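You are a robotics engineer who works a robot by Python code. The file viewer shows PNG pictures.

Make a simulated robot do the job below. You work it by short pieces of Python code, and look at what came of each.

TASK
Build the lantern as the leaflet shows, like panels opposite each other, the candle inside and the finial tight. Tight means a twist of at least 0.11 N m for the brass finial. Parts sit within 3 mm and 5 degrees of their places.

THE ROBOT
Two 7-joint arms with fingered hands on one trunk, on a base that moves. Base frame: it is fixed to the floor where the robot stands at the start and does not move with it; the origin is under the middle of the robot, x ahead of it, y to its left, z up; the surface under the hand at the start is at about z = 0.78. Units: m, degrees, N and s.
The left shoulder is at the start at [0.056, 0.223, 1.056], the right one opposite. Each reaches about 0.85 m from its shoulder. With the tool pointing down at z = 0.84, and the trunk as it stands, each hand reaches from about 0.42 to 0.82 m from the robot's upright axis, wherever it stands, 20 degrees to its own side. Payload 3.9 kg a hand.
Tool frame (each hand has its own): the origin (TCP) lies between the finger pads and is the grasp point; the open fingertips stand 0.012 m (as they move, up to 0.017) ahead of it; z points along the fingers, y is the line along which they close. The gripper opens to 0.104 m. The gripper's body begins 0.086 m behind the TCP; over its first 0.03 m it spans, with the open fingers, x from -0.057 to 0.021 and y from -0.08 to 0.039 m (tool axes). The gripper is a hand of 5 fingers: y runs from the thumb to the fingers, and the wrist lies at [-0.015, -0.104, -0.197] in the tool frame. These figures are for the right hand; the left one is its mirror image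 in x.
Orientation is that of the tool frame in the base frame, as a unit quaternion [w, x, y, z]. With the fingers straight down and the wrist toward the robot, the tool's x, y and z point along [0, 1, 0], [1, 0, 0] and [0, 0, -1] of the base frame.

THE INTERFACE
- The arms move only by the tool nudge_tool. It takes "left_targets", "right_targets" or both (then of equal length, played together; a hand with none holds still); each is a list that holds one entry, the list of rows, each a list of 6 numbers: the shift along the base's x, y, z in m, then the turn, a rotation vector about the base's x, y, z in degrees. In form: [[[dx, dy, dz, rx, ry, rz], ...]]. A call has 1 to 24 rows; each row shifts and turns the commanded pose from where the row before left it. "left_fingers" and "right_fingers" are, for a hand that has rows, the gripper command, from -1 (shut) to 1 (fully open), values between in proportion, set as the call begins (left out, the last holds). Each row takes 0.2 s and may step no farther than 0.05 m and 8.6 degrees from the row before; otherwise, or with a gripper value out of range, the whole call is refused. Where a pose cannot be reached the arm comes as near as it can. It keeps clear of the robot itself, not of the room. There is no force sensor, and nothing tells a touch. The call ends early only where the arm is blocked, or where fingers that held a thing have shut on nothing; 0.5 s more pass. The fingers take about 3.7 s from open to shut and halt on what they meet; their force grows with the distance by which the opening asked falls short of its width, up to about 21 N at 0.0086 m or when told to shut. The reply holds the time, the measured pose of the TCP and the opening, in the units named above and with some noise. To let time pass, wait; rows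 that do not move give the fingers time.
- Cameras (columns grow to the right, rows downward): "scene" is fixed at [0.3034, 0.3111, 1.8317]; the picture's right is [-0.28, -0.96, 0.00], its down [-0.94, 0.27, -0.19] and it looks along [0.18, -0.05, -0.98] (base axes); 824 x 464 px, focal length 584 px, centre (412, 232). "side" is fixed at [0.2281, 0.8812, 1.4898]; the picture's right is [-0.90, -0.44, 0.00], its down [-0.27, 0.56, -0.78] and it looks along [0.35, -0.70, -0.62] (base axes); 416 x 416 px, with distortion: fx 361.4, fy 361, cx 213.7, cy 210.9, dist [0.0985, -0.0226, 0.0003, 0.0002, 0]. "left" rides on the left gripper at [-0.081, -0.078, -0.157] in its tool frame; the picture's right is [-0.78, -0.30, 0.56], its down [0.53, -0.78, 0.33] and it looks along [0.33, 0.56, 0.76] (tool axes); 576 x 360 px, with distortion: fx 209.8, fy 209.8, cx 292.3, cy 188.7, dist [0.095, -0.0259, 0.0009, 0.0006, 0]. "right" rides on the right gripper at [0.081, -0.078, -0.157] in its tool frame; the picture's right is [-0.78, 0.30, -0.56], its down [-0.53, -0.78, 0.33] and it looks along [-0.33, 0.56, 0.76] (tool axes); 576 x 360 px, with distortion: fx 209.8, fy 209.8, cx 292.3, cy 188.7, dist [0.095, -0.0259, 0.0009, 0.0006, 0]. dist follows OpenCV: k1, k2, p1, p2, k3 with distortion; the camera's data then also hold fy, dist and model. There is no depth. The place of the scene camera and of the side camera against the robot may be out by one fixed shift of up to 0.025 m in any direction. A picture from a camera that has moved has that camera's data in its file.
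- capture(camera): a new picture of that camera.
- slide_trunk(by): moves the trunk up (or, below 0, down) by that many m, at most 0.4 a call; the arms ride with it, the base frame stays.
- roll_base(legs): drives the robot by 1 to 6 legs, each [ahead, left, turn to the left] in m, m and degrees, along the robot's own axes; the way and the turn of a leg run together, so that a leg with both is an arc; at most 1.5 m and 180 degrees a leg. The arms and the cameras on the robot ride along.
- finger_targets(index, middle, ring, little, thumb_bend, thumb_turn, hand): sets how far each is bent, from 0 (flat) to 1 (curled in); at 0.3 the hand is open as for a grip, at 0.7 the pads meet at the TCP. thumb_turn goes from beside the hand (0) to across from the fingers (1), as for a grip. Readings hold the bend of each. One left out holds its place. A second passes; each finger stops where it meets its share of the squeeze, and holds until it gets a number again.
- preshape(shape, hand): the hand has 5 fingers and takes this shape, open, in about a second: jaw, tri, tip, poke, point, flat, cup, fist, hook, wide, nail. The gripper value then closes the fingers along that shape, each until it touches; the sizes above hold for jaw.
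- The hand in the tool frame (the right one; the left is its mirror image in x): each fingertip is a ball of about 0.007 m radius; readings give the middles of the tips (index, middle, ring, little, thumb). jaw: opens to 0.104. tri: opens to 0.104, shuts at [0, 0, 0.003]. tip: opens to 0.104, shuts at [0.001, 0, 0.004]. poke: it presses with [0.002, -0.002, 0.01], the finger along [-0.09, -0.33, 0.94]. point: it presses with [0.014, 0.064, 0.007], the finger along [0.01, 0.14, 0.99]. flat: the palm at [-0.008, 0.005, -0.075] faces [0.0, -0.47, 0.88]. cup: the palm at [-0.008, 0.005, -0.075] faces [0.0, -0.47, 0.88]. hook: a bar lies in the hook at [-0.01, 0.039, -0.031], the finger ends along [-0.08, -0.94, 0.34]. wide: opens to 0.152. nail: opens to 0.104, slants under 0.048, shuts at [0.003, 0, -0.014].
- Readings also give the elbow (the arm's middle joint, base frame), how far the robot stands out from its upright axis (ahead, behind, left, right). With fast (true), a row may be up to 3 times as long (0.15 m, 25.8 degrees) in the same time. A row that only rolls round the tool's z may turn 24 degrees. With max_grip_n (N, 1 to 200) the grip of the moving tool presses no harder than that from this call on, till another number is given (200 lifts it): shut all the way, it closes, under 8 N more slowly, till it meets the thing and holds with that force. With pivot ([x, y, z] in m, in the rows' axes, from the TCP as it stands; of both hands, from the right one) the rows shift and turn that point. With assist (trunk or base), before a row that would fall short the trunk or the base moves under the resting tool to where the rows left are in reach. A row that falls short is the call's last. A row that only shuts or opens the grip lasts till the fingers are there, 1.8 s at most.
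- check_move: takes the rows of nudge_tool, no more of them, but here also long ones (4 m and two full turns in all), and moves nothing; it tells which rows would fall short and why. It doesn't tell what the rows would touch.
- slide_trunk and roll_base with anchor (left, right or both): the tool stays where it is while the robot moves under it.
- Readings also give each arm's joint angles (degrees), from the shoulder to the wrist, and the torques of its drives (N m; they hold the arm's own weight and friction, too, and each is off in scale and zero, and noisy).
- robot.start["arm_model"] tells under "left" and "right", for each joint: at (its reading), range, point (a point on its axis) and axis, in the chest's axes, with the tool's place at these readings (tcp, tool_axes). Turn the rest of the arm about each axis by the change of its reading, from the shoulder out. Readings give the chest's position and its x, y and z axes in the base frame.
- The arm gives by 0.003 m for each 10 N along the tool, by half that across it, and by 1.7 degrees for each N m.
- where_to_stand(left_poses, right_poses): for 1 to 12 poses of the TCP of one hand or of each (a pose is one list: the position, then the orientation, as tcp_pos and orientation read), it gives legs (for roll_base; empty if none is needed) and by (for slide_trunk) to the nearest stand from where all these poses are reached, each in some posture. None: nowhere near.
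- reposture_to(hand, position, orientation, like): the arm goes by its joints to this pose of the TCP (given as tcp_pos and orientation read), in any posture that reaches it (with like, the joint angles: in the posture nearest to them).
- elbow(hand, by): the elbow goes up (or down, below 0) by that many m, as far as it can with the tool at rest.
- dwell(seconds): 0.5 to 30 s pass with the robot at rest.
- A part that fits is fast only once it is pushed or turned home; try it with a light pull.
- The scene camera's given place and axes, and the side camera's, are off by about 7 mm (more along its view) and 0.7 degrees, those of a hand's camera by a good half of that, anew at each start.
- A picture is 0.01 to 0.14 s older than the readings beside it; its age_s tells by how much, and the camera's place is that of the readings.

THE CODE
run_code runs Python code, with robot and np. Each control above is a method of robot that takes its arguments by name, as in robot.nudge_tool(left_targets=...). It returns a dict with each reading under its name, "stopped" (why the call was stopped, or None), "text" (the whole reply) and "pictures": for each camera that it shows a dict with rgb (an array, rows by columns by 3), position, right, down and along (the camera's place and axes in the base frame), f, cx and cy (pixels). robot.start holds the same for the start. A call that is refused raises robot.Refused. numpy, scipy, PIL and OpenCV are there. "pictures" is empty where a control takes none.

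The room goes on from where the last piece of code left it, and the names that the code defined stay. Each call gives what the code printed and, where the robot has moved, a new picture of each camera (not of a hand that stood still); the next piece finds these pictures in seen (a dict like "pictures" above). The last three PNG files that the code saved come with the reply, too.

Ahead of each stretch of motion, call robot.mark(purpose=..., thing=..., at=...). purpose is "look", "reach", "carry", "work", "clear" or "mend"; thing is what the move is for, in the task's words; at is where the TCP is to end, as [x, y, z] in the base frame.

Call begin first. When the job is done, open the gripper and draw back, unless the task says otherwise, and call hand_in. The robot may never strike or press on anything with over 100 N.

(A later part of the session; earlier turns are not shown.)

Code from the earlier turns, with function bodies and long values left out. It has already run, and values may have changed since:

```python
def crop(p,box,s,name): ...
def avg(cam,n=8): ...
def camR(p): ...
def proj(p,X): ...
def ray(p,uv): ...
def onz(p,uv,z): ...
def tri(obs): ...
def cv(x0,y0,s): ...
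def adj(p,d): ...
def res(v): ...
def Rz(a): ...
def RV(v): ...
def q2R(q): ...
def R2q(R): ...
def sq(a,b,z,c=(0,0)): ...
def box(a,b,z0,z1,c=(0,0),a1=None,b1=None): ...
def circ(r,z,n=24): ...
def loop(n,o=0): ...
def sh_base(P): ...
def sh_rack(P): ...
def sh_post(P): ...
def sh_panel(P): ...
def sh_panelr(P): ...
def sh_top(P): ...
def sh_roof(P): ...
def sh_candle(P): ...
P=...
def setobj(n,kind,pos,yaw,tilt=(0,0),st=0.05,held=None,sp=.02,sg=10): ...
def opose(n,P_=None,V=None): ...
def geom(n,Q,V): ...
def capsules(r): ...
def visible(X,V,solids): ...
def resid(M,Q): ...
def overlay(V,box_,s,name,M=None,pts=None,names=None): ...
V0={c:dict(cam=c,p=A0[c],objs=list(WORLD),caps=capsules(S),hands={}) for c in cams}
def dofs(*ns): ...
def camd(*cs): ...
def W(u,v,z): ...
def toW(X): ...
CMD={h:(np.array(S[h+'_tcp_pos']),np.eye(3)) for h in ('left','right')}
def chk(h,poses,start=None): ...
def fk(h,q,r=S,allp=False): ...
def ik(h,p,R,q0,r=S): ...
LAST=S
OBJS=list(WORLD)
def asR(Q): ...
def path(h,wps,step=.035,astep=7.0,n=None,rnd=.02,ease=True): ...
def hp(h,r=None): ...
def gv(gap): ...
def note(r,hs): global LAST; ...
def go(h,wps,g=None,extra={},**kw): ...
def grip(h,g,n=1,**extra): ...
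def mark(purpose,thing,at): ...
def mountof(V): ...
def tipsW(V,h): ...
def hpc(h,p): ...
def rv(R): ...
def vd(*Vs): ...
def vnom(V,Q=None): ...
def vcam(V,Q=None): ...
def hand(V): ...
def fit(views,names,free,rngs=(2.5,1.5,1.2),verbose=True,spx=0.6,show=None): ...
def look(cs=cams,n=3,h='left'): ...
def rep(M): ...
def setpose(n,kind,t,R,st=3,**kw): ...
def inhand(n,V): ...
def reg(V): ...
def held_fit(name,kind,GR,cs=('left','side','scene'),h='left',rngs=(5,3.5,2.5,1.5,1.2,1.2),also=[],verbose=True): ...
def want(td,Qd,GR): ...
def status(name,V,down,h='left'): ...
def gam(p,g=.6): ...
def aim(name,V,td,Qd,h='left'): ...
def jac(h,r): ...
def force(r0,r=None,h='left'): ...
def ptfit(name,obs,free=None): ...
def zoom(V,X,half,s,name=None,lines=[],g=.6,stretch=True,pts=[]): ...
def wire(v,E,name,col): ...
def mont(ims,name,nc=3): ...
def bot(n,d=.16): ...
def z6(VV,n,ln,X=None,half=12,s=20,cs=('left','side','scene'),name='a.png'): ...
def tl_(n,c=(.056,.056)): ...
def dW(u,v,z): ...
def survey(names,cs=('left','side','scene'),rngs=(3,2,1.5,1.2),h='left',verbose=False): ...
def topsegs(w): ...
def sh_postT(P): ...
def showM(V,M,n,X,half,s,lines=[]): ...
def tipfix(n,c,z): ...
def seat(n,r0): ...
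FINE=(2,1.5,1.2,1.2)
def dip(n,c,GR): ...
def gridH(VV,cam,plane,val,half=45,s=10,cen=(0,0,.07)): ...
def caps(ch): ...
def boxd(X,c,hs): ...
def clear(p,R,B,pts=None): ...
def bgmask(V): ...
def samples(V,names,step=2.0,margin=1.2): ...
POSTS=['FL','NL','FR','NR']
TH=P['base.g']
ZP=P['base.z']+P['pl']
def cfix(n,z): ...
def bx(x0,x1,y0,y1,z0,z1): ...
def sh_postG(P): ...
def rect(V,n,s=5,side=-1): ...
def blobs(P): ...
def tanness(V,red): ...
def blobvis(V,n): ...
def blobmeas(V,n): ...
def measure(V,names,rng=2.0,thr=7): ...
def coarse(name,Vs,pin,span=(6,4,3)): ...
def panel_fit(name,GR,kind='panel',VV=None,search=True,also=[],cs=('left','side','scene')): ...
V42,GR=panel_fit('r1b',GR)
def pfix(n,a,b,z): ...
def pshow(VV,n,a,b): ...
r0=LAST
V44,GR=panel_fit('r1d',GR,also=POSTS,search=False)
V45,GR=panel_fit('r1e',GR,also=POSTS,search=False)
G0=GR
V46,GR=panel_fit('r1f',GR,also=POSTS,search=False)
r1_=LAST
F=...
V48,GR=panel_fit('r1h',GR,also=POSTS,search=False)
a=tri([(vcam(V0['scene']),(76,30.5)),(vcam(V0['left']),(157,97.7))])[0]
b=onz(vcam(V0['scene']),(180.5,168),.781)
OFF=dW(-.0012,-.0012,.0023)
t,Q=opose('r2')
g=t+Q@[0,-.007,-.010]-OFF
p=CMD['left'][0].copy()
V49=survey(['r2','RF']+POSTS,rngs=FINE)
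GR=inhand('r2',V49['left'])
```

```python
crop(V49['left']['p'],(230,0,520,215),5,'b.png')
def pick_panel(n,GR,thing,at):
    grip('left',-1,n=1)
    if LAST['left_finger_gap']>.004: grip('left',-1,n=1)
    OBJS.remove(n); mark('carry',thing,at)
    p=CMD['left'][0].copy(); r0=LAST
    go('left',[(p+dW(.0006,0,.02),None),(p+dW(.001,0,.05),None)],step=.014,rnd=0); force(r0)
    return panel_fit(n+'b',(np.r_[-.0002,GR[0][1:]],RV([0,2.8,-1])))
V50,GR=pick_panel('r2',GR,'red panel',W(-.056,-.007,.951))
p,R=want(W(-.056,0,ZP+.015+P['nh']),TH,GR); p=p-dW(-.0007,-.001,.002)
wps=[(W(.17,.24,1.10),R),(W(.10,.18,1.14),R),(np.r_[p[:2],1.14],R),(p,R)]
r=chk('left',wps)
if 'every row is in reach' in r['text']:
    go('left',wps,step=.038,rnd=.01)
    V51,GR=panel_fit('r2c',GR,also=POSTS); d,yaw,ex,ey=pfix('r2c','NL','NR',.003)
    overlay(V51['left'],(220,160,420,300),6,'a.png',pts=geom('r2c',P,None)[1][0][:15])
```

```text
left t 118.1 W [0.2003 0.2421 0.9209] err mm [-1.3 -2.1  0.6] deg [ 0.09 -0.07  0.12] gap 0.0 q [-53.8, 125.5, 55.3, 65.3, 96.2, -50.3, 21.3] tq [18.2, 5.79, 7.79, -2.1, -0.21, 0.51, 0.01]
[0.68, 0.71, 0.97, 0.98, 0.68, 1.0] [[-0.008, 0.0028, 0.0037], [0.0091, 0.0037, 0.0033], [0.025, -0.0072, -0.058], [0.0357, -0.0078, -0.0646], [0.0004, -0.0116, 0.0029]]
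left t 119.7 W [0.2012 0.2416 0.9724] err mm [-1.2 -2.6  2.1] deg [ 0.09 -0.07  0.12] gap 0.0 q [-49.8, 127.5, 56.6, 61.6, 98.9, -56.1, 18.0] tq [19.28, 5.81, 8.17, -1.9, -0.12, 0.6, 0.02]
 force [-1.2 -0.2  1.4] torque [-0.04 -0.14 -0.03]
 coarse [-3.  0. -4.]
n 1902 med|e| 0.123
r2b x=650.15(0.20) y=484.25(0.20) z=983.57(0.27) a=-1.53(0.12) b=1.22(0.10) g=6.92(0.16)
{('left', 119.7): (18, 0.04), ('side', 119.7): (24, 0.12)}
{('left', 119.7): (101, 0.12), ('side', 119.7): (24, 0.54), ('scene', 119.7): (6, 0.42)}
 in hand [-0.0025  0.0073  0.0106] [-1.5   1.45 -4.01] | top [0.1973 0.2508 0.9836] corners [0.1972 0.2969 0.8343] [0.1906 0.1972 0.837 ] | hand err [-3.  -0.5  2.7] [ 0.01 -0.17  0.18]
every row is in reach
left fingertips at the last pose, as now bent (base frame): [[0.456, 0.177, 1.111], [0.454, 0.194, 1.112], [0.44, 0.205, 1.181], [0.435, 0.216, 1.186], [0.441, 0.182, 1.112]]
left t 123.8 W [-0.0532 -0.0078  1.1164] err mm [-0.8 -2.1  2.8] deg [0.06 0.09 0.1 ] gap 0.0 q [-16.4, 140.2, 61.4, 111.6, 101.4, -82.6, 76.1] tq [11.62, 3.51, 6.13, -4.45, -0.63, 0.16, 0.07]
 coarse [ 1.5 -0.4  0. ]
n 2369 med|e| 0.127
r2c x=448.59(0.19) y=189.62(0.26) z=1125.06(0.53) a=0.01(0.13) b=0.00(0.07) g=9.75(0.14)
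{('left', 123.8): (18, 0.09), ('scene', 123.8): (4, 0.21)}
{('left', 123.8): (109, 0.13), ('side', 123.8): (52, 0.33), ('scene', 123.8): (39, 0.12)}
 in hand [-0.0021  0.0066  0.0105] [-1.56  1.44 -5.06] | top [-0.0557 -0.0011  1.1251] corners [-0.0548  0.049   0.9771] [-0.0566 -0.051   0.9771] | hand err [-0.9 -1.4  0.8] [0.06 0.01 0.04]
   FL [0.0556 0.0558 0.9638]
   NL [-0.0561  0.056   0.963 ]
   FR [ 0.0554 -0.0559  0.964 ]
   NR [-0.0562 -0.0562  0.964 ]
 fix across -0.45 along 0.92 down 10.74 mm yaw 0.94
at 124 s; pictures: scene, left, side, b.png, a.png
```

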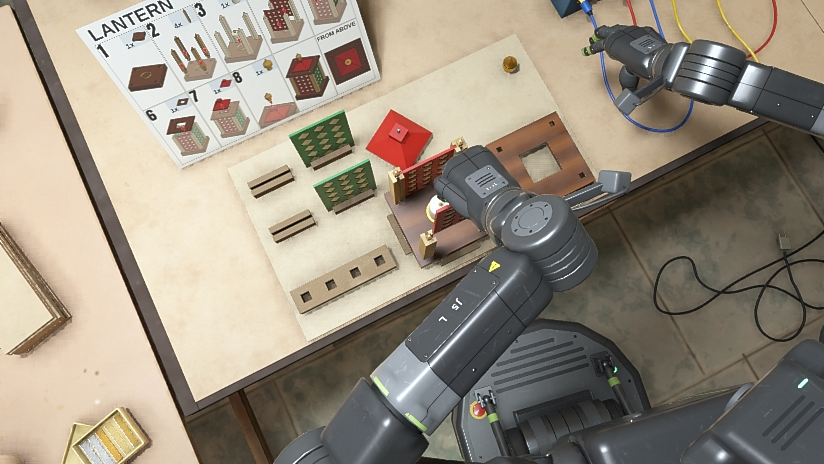

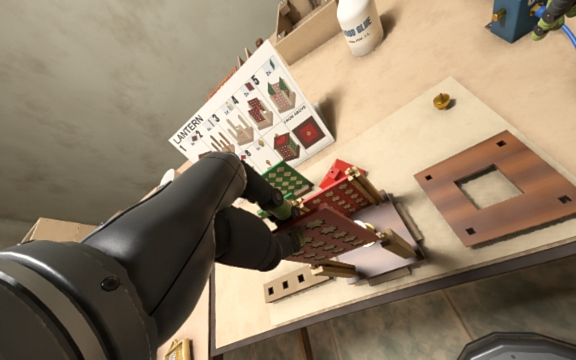

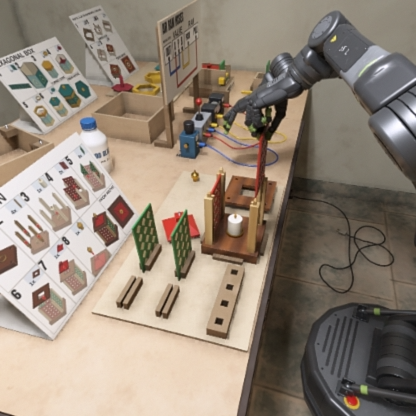

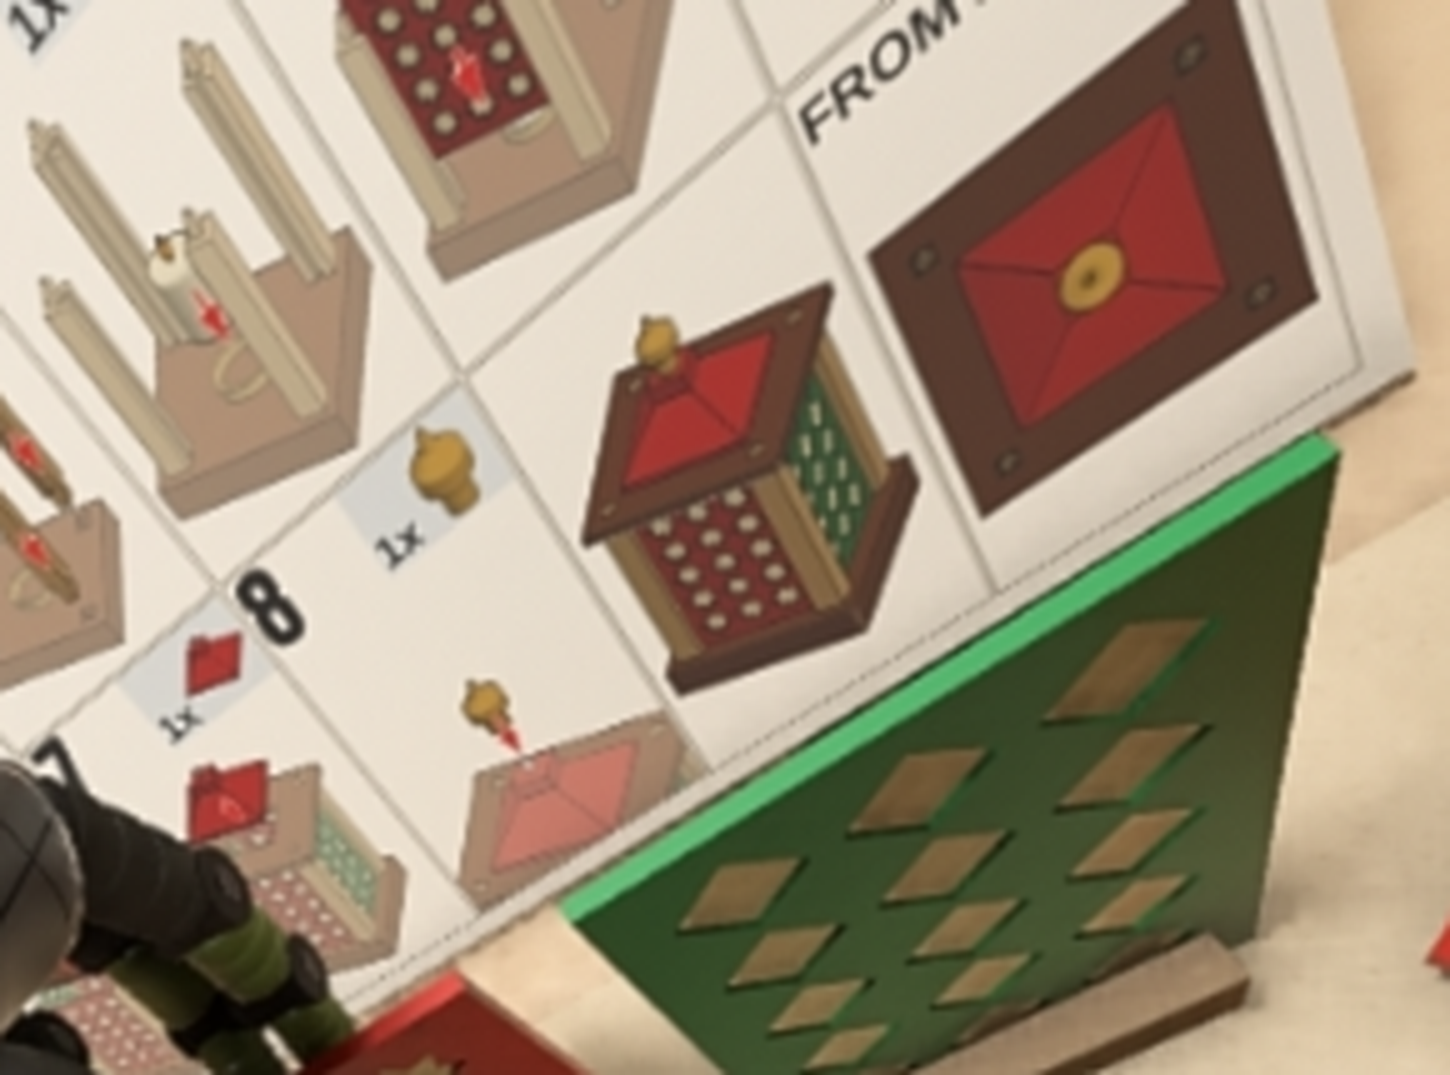

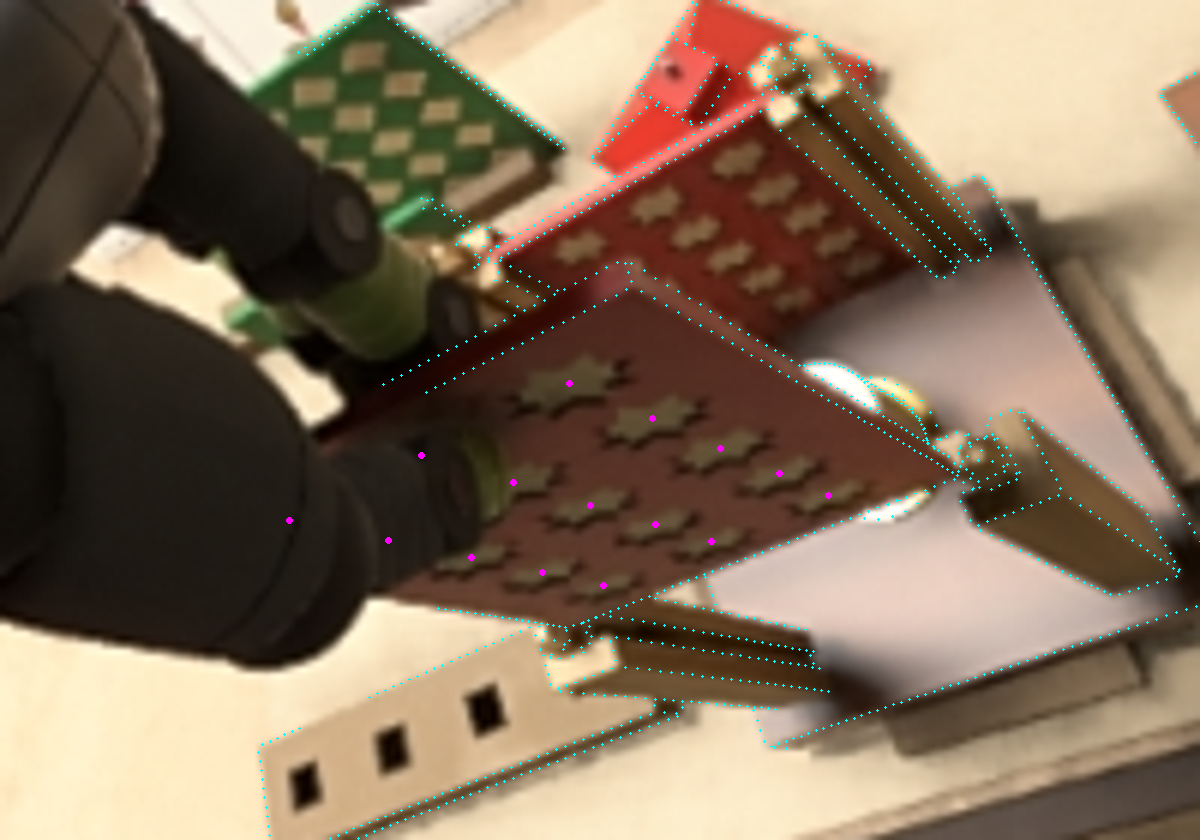

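```python
def pmove(n,d,yaw):
    t,Q=opose(n); p,R=CMD['left']; D=Rz(yaw); return t+D@(p-t)+d, D@R
def panel_dip(n,a,b,GR,first=.6):
    d,yaw,ex,ey=pfix(n,a,b,.003)
    go('left',[pmove(n,d*[first,first,1],yaw if abs(yaw)>.25 else 0)],n=3 if abs(d[2])>.006 else 1); n=n[:2]+'t'
    for it in range(3):
        r0=LAST; VV,GR=panel_fit(n,GR,also=POSTS,search=False); d,yaw,ex,ey=pfix(n,a,b,-.0025)
        if abs(ex)<.7 and abs(ey)<1.2 and abs(yaw)<.3: break
        if it==2: pshow(VV,n,a,b); return VV,GR,r0,False
        go('left',[pmove(n,np.r_[d[:2]*.8,min(0,d[2]+.005)],yaw if abs(yaw)>.2 else 0)],n=1)
    G0=GR
    go('left',[(CMD['left'][0]+d*[.7,.7,.15],None),(CMD['left'][0]+d*[.7,.7,1],None)],n=3,rnd=0,ease=False); F=force(r0)
    VV,GR=panel_fit(n,GR,also=POSTS,search=False); d,yaw,ex,ey=pfix(n,a,b,0); pshow(VV,n,a,b)
    ok=F[2]>-1.8 and d[2]>.001 and abs(rv(GR[1]@G0[1].T)[0])<.6; print('in?',ok); return VV,GR,r0,ok
V52,GR,r0,ok=panel_dip('r2c','NL','NR',GR)
```

```text
fix across -0.45 along 0.92 down 10.74 mm yaw 0.94
left t 124.6 W [-0.0533 -0.0066  1.1032] err mm [-0.8 -1.6  0.3] deg [-0.13  0.22 -0.18] gap 0.0 q [-16.7, 140.0, 60.6, 113.1, 100.5, -81.9, 77.9] tq [11.58, 3.77, 6.19, -4.43, -0.62, 0.16, 0.11]
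n 2359 med|e| 0.124
r2t x=448.39(0.21) y=190.40(0.30) z=1114.57(0.60) a=-0.01(0.13) b=0.07(0.08) g=10.80(0.15)
{('left', 124.6): (18, 0.06), ('scene', 124.6): (2, 0.25)}
{('left', 124.6): (108, 0.13), ('side', 124.6): (43, 0.35), ('scene', 124.6): (36, 0.15)}
 in hand [-0.0021  0.0066  0.0107] [-1.55  1.42 -4.76] | top [-0.0557 -0.0003  1.1146] corners [-0.056   0.0497  0.9666] [-0.0559 -0.0503  0.9666] | hand err [-0.7 -1.2  0.9] [ 0.03  0.1  -0.15]
   FL [0.0557 0.0557 0.9636]
   NL [-0.056   0.0559  0.9626]
   FR [ 0.0555 -0.0559  0.9637]
   NR [-0.0561 -0.0563  0.9633]
 fix across -0.14 along 0.09 down 5.75 mm yaw -0.11
left t 125.5 W [-0.0543 -0.0074  1.0994] err mm [-1.6 -2.7  2.3] deg [-0.11  0.06 -0.18] gap 0.0 q [-16.9, 139.8, 60.2, 113.8, 100.1, -81.5, 78.4] tq [10.68, 4.23, 4.92, -4.08, -0.55, -0.01, 0.04]
 force [ 1.3  0.1 -2.7] torque [0.14 0.09 0.04]
n 2381 med|e| 0.128
r2t x=447.95(0.21) y=190.29(0.31) z=1110.17(0.64) a=2.37(0.14) b=-0.20(0.08) g=14.11(0.18)
{('left', 125.5): (18, 0.05)}
{('left', 125.5): (92, 0.17), ('side', 125.5): (51, 0.41), ('scene', 125.5): (52, 0.23)}
 in hand [-0.0025  0.0059  0.0105] [ 0.9   1.24 -1.44] | top [-0.0562 -0.0003  1.1102] corners [-0.059   0.0557  0.9644] [-0.0531 -0.044   0.9602] | hand err [-0.7 -0.6  2.4] [-0.01  0.01 -0.18]
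   FL [0.0558 0.0558 0.9637]
   NL [-0.0561  0.06    0.9628]
   FR [ 0.0554 -0.0558  0.9638]
   NR [-0.0561 -0.0562  0.9632]
 fix across -0.28 along -3.92 down -1.02 mm yaw -3.37
in? False
at 126 s; pictures: scene, left, side, a.png
```

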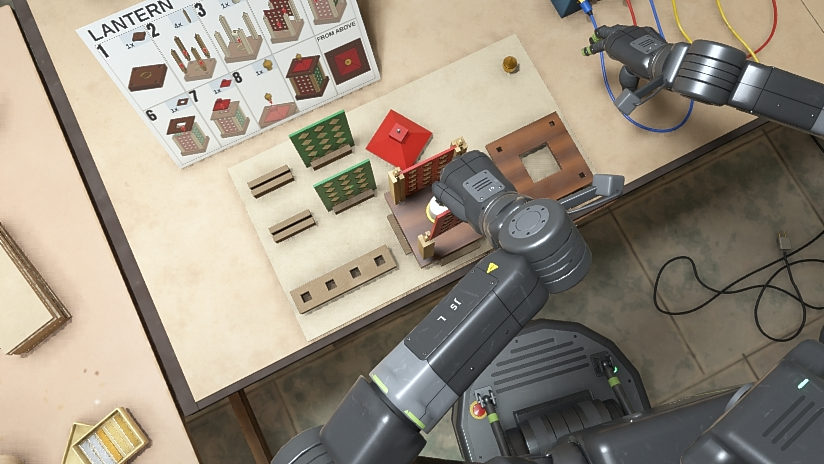

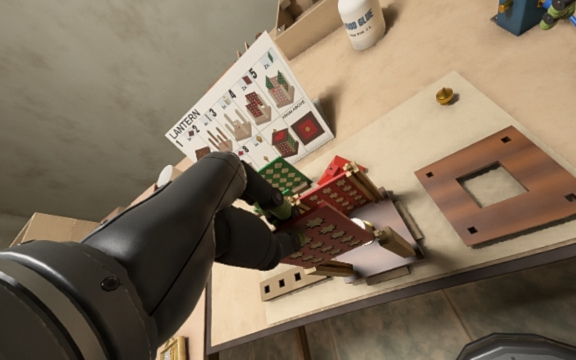

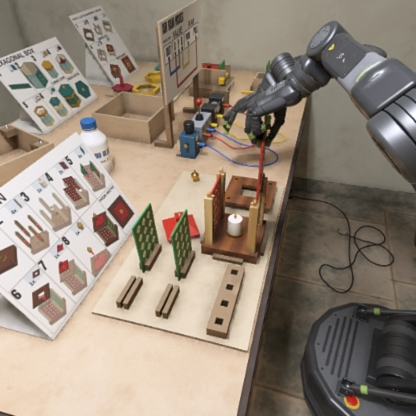

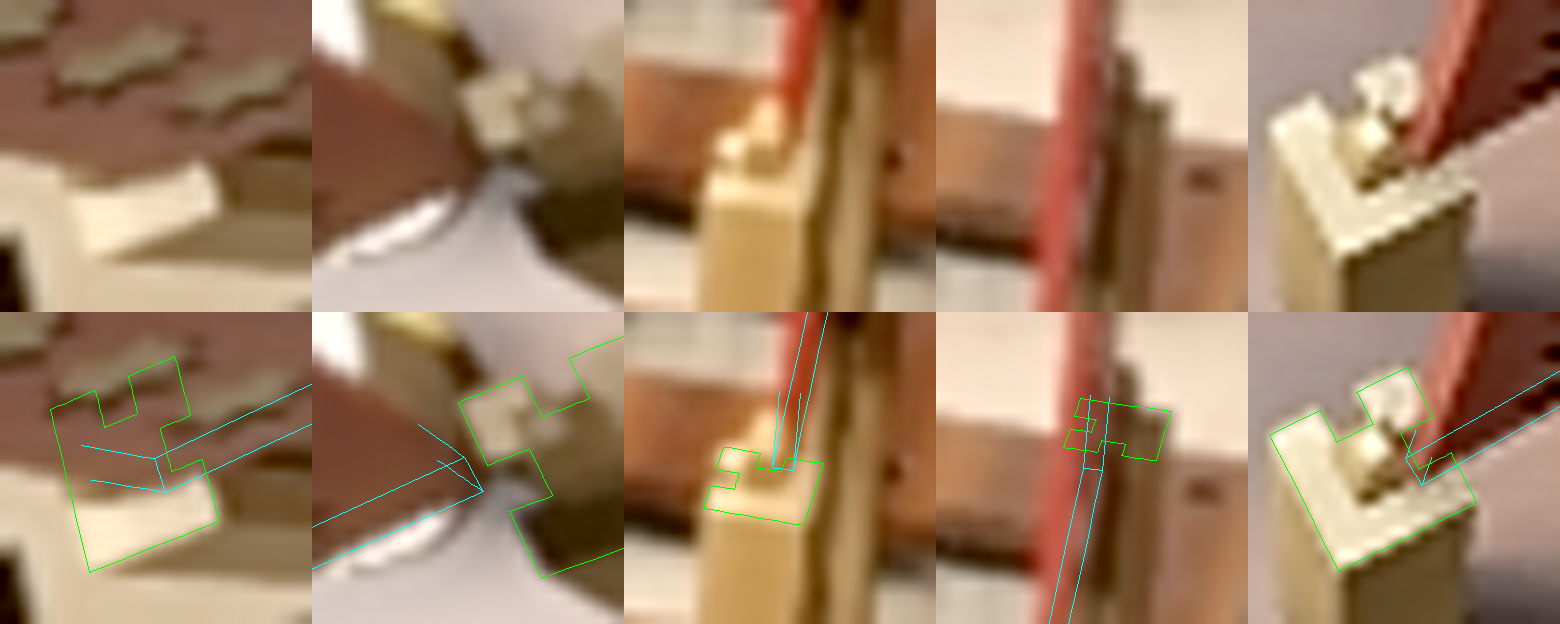

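```python
p,R=aim('r2t',V52['left'],W(-.056,0,ZP+.006+P['nh']),TH); p=p+[0,0,.0013]
mark('mend','red panel',p)
go('left',[(CMD['left'][0]+[0,0,.009],None),(p,R)],n=4,rnd=0,ease=False)
V53,GR=panel_fit('r2d',GR,also=POSTS); d,yaw,ex,ey=pfix('r2d','NL','NR',.002); pshow(V53,'r2d','NL','NR'); print(LAST['left_fingertips'],LAST['left_bend'])
```

```text
left t 126.8 W [-0.0529 -0.006   1.1076] err mm [-0.4 -0.6  1.8] deg [ 0.22 -0.19  0.13] gap 0.0 q [-17.2, 137.2, 62.2, 113.6, 100.4, -80.5, 75.4] tq [12.37, 3.8, 6.47, -4.36, -0.61, 0.16, 0.09]
 coarse [ 0.  -0.4  0. ]
n 2308 med|e| 0.121
r2d x=447.49(0.24) y=190.84(0.33) z=1118.65(0.71) a=-1.08(0.14) b=-0.52(0.08) g=11.05(0.16)
{('left', 126.8): (18, 0.1)}
{('left', 126.8): (97, 0.09), ('side', 126.8): (47, 0.24), ('scene', 126.8): (25, 0.07)}
 in hand [-0.0032  0.0059  0.0117] [-0.29  0.89 -1.52] | top [-0.0565  0.0003  1.1187] corners [-0.0554  0.0475  0.9698] [-0.0549 -0.0524  0.9716] | hand err [-0.4 -0.2  1.3] [ 0.1  -0.15  0.21]
   FL [0.0557 0.0557 0.9636]
   NL [-0.0559  0.0562  0.9626]
   FR [ 0.0555 -0.0558  0.964 ]
   NR [-0.0562 -0.0563  0.9642]
 fix across -0.84 along 2.39 down 5.37 mm yaw -0.44
[[-0.0084, 0.0027, 0.0039], [0.0087, 0.0038, 0.0036], [0.0251, -0.0047, -0.0658], [0.0371, -0.0063, -0.0703], [0.0002, -0.0106, 0.0029]] [0.68, 0.71, 1.0, 1.0, 0.69, 1.0]
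at 127 s; pictures: scene, left, side, a.png
```

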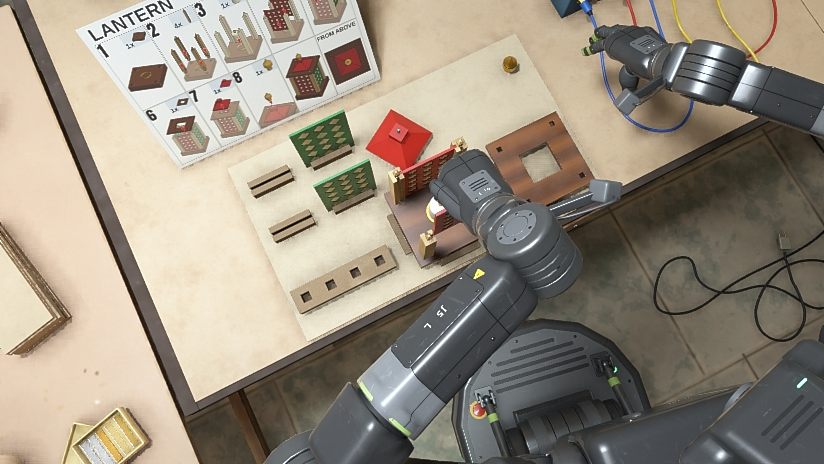

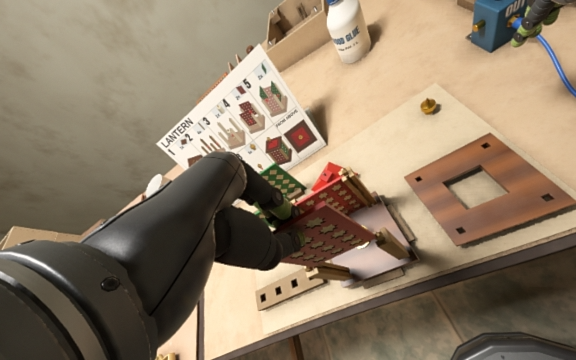

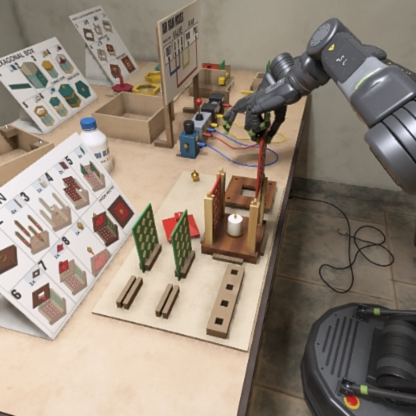

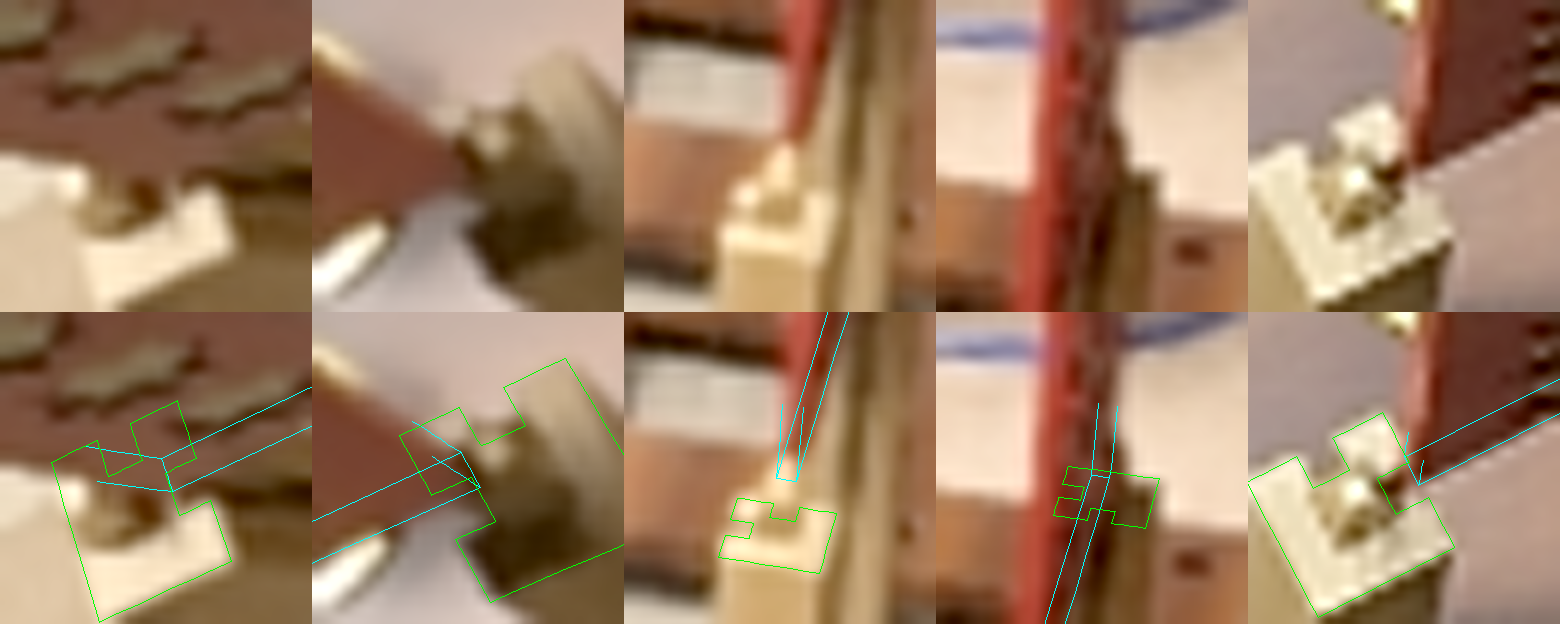

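```python
d,yaw,ex,ey=pfix('r2d','NL','NR',.0028)
mark('work','red panel',W(-.056,-.007,.951))
go('left',[pmove('r2d',d*[.9,.85,1],yaw)],n=2); r0=LAST
V54,GR=panel_fit('r2e',GR,also=POSTS,search=False); d,yaw,ex,ey=pfix('r2e','NL','NR',0); pshow(V54,'r2e','NL','NR')
```

```text
fix across -0.84 along 2.39 down 4.57 mm yaw -0.44
left t 127.5 W [-0.0538 -0.0057  1.1033] err mm [-0.1 -2.3  2. ] deg [ 0.05 -0.05  0.24] gap 0.0 q [-17.4, 136.5, 61.9, 114.4, 100.0, -79.9, 75.2] tq [11.06, 5.01, 6.13, -4.39, -0.6, 0.19, 0.07]
n 2308 med|e| 0.116
r2e x=447.24(0.24) y=192.97(0.33) z=1113.82(0.70) a=-1.07(0.14) b=-0.44(0.08) g=9.21(0.16)
{('left', 127.5): (18, 0.06)}
{('left', 127.5): (94, 0.09), ('side', 127.5): (42, 0.17), ('scene', 127.5): (24, 0.08)}
 in hand [-0.0027  0.006   0.0117] [-0.24  0.99 -2.85] | top [-0.0564  0.0025  1.1138] corners [-0.054   0.0497  0.9649] [-0.0567 -0.0503  0.9668] | hand err [ 0.  -0.2  1.1] [ 0.04 -0.15  0.13]
   FL [0.0557 0.0557 0.9637]
   NL [-0.056   0.0573  0.963 ]
   FR [ 0.0555 -0.0559  0.9638]
   NR [-0.0563 -0.0562  0.9637]
 fix across -0.86 along 0.84 down 2.53 mm yaw 1.35
at 128 s; pictures: scene, left, side, a.png
```

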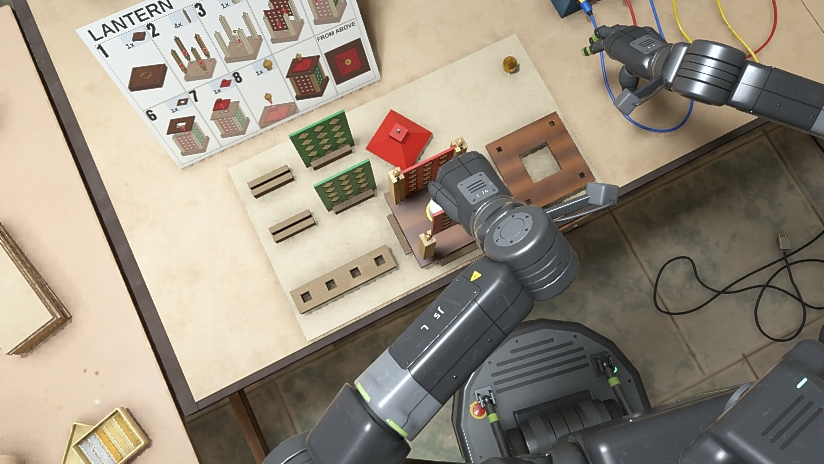

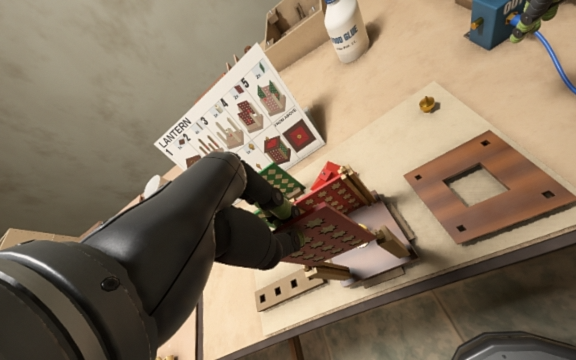

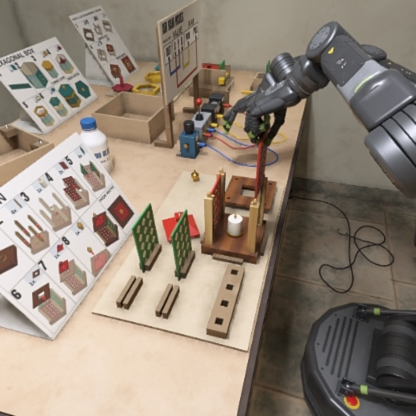

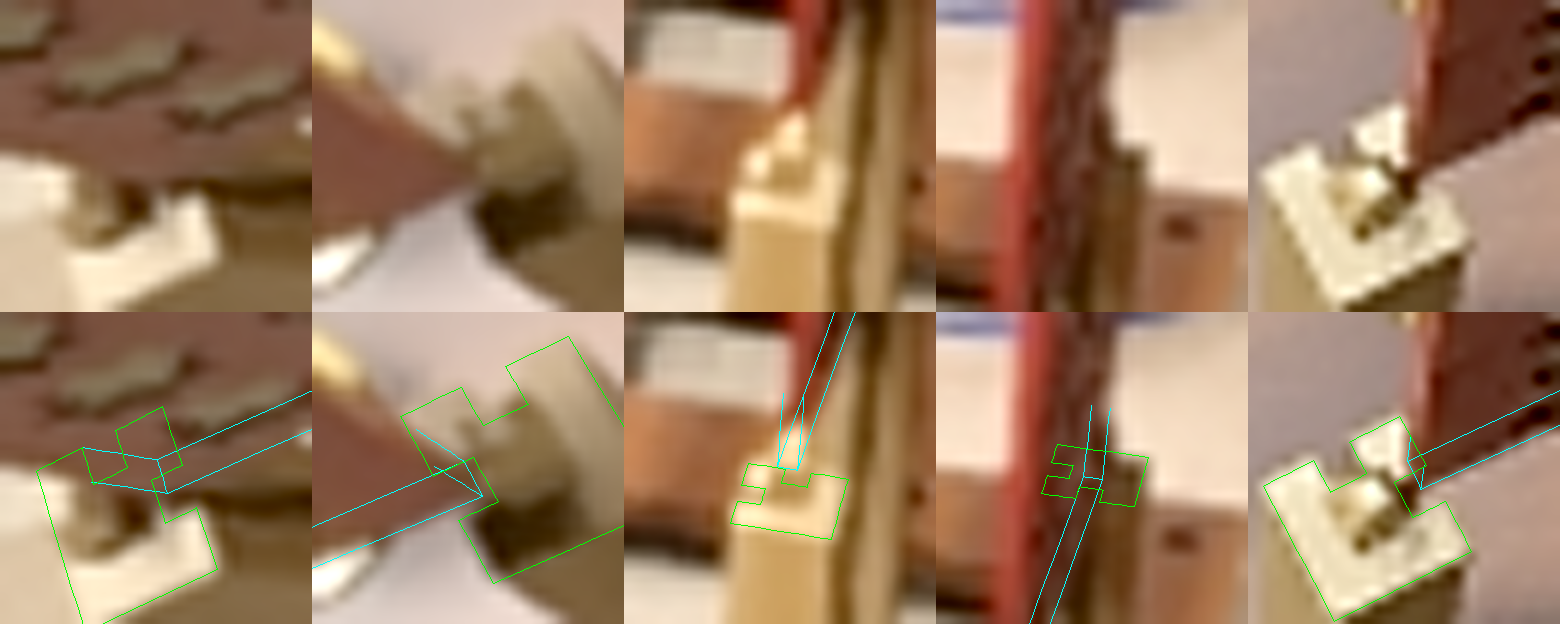

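```python
mark('mend','red panel',CMD['left'][0]+[0,0,.003])
go('left',[(CMD['left'][0]+dW(-.001,0,.003),None)],n=3,g=-1,extra=dict(max_grip_n=18))
V55,GR=panel_fit('r2f',GR,also=POSTS); d,yaw,ex,ey=pfix('r2f','NL','NR',0); pshow(V55,'r2f','NL','NR'); print(LAST['left_fingertips'],LAST['left_bend'])
```

```text
left t 128.4 W [-0.0553 -0.0034  1.1045] err mm [-1.  -0.1  0.2] deg [0.12 0.04 0.24] gap 0.0 q [-17.0, 136.4, 62.0, 114.3, 100.4, -80.3, 75.0] tq [12.14, 4.13, 6.6, -4.45, -0.53, 0.17, -0.02]
 coarse [ 0.  0. -2.]
n 2318 med|e| 0.123
r2f x=447.46(0.30) y=193.87(0.35) z=1113.54(0.74) a=-2.06(0.13) b=0.04(0.10) g=7.30(0.18)
{('left', 128.4): (18, 0.11)}
{('left', 128.4): (104, 0.1), ('side', 128.4): (36, 0.33), ('scene', 128.4): (14, 0.31)}
 in hand [-0.0009  0.0066  0.0086] [-1.29  1.5  -4.79] | top [-0.056   0.0033  1.1135] corners [-0.0534  0.0479  0.9638] [-0.0594 -0.0519  0.9674] | hand err [-0.5  0.1  0.8] [ 0.09 -0.09  0.18]
   FL [0.0558 0.0556 0.9634]
   NL [-0.0558  0.0563  0.9623]
   FR [ 0.0555 -0.056   0.9638]
   NR [-0.0564 -0.0569  0.9645]
 fix across 0.24 along 1.73 down 2.32 mm yaw 3.19
[[-0.0104, 0.0014, 0.0039], [0.0063, 0.0034, 0.0044], [0.0251, -0.0047, -0.0658], [0.0371, -0.0063, -0.0703], [0.0, -0.0098, 0.0032]] [0.69, 0.71, 1.0, 1.0, 0.69, 1.0]
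at 128 s; pictures: scene, side, a.png
```

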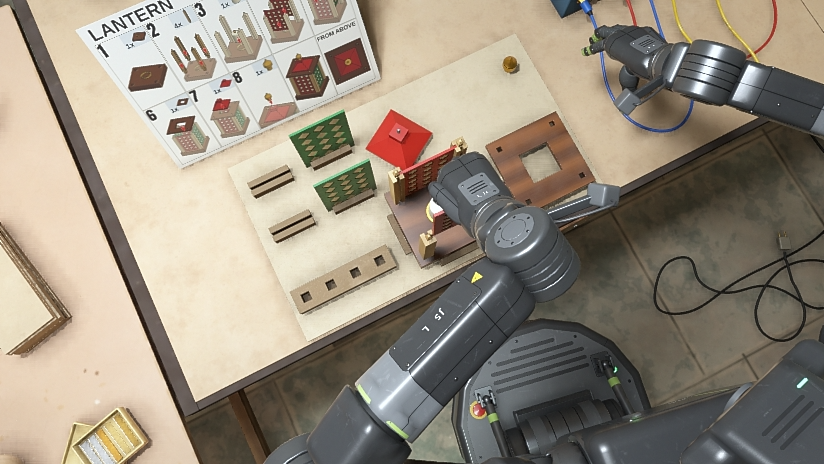

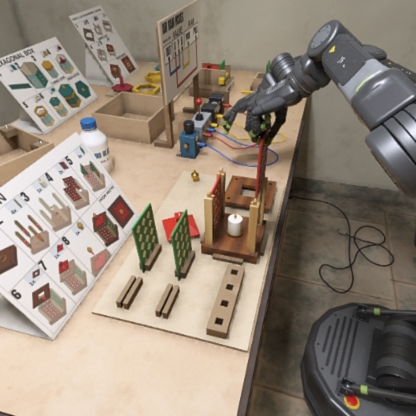

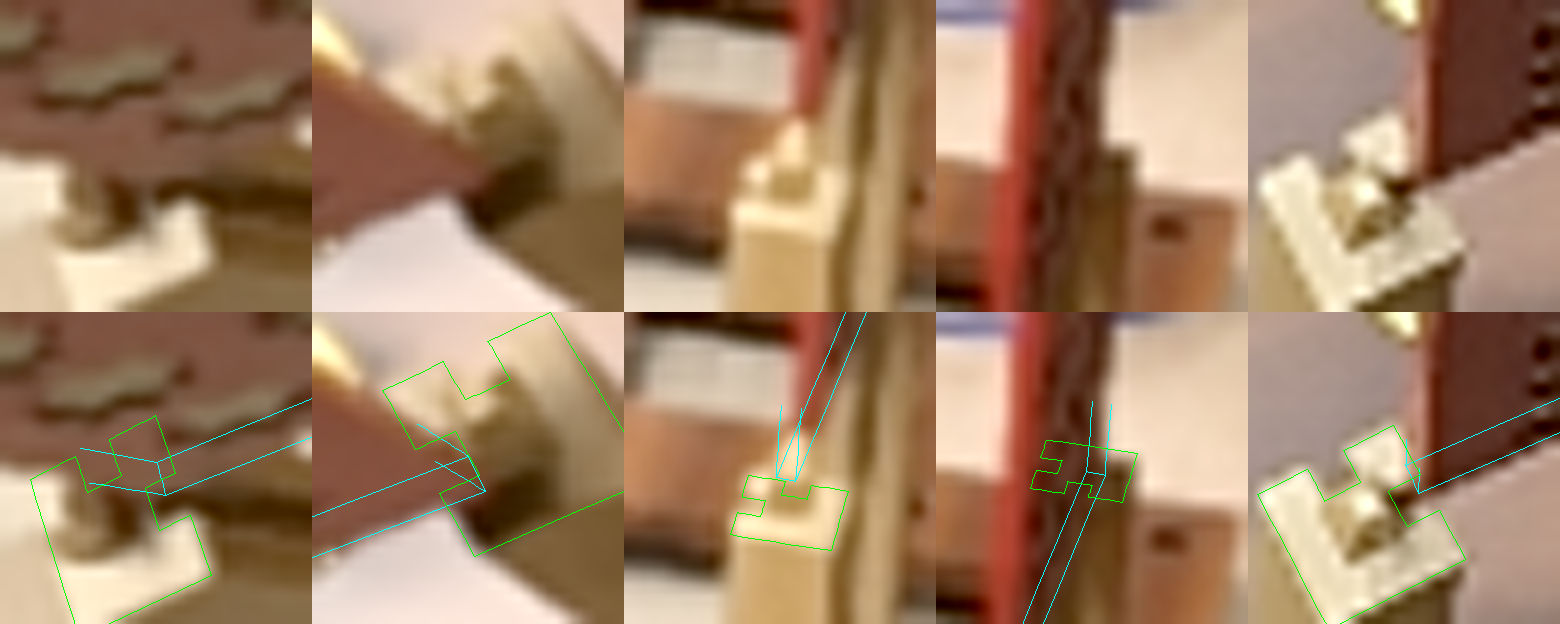

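```python
def pst(n,V):
    G=inhand(n,V); t,Q=opose(n); print(n,'in hand',G[0],np.round(rv(G[1]),2),'corners',toW(t+Q@[0,.05,-P['nh']]),toW(t+Q@[0,-.05,-P['nh']])); return G
for VV,n in ((V42,'r1b'),(V44,'r1d'),(V45,'r1e'),(V46,'r1f'),(V50,'r2b'),(V51,'r2c'),(V52,'r2t'),(V53,'r2d'),(V54,'r2e'),(V55,'r2f')):
    pst(n,VV['left']); keep={k:P[k] for k in dofs(n)}
    fit([VV['left']],[n],dofs(n),rngs=(1.2,1.2,1.2),verbose=False); pst(n,VV['left']); P.update(keep); print()
M=V55['left']['M']
mont([showM(V55['side'],M,'r2f',bot('r2f',.07),45,8),showM(V55['scene'],M,'r2f',bot('r2f',.11),36,10),showM(V55['left'],M,'r2f',bot('r2f',.06),60,6)],'a.png',2)
```

```text
r1b in hand [-0.0001  0.0072  0.01  ] [ 0.24  2.94 -2.23] corners [0.1001 0.2999 0.8344] [0.0961 0.2    0.8345]
r1b in hand [-0.0002  0.007   0.0102] [ 0.24  2.95 -2.3 ] corners [0.1001 0.2998 0.8347] [0.0959 0.1999 0.8348]

r1d in hand [-0.0005  0.0069  0.0107] [ 0.1   3.16 -2.38] corners [0.0555 0.0491 0.9662] [ 0.0555 -0.0509  0.9663]
r1d in hand [-0.0004  0.007   0.0106] [ 0.09  3.19 -2.34] corners [0.0554 0.0491 0.9661] [ 0.0555 -0.0509  0.9663]

r1e in hand [-0.0007  0.007   0.0108] [-0.14  3.28 -2.27] corners [0.0562 0.0503 0.9617] [ 0.0564 -0.0497  0.9621]
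r1e in hand [-0.0004  0.007   0.0106] [-0.13  3.36 -2.35] corners [0.0563 0.0504 0.9615] [ 0.0564 -0.0496  0.9619]

r1f in hand [-0.0004  0.0071  0.0103] [-0.11  3.21 -2.32] corners [0.0562 0.0501 0.9569] [ 0.0563 -0.0499  0.9572]
r1f in hand [-0.0005  0.007   0.0106] [-0.13  3.2  -2.38] corners [0.0561 0.05   0.9572] [ 0.0561 -0.05    0.9576]

r2b in hand [-0.0025  0.0073  0.0106] [-1.5   1.45 -4.01] corners [0.1972 0.2969 0.8343] [0.1906 0.1972 0.837 ]
r2b in hand [-0.0023  0.0074  0.01  ] [-1.52  1.54 -3.97] corners [0.1972 0.297  0.8337] [0.1906 0.1973 0.8364]

r2c in hand [-0.0021  0.0066  0.0105] [-1.56  1.44 -5.06] corners [-0.0548  0.049   0.9771] [-0.0566 -0.051   0.9771]
r2c in hand [-0.0016  0.0068  0.0098] [-1.56  1.56 -5.04] corners [-0.0547  0.0492  0.9763] [-0.0565 -0.0508  0.9763]

r2t in hand [-0.0025  0.0059  0.0105] [ 0.9   1.24 -1.44] corners [-0.059   0.0557  0.9644] [-0.0531 -0.044   0.9602]
r2t in hand [-0.0026  0.0058  0.011 ] [ 0.87  1.25 -1.44] corners [-0.0592  0.0554  0.9648] [-0.0533 -0.0443  0.9607]

r2d in hand [-0.0032  0.0059  0.0117] [-0.29  0.89 -1.52] corners [-0.0554  0.0475  0.9698] [-0.0549 -0.0524  0.9716]
r2d in hand [-0.0025  0.0062  0.0105] [-0.21  1.07 -1.63] corners [-0.0551  0.048   0.9686] [-0.0547 -0.0519  0.9703]

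r2e in hand [-0.0027  0.006   0.0117] [-0.24  0.99 -2.85] corners [-0.054   0.0497  0.9649] [-0.0567 -0.0503  0.9668]
r2e in hand [-0.0024  0.0061  0.011 ] [-0.21  1.07 -2.84] corners [-0.0538  0.0499  0.9643] [-0.0565 -0.0501  0.9662]

r2f in hand [-0.0009  0.0066  0.0086] [-1.29  1.5  -4.79] corners [-0.0534  0.0479  0.9638] [-0.0594 -0.0519  0.9674]
r2f in hand [-0.0017  0.006   0.0105] [-1.29  1.34 -5.05] corners [-0.0537  0.0473  0.9657] [-0.0601 -0.0524  0.9693]
at 128 s; pictures: a.png
```

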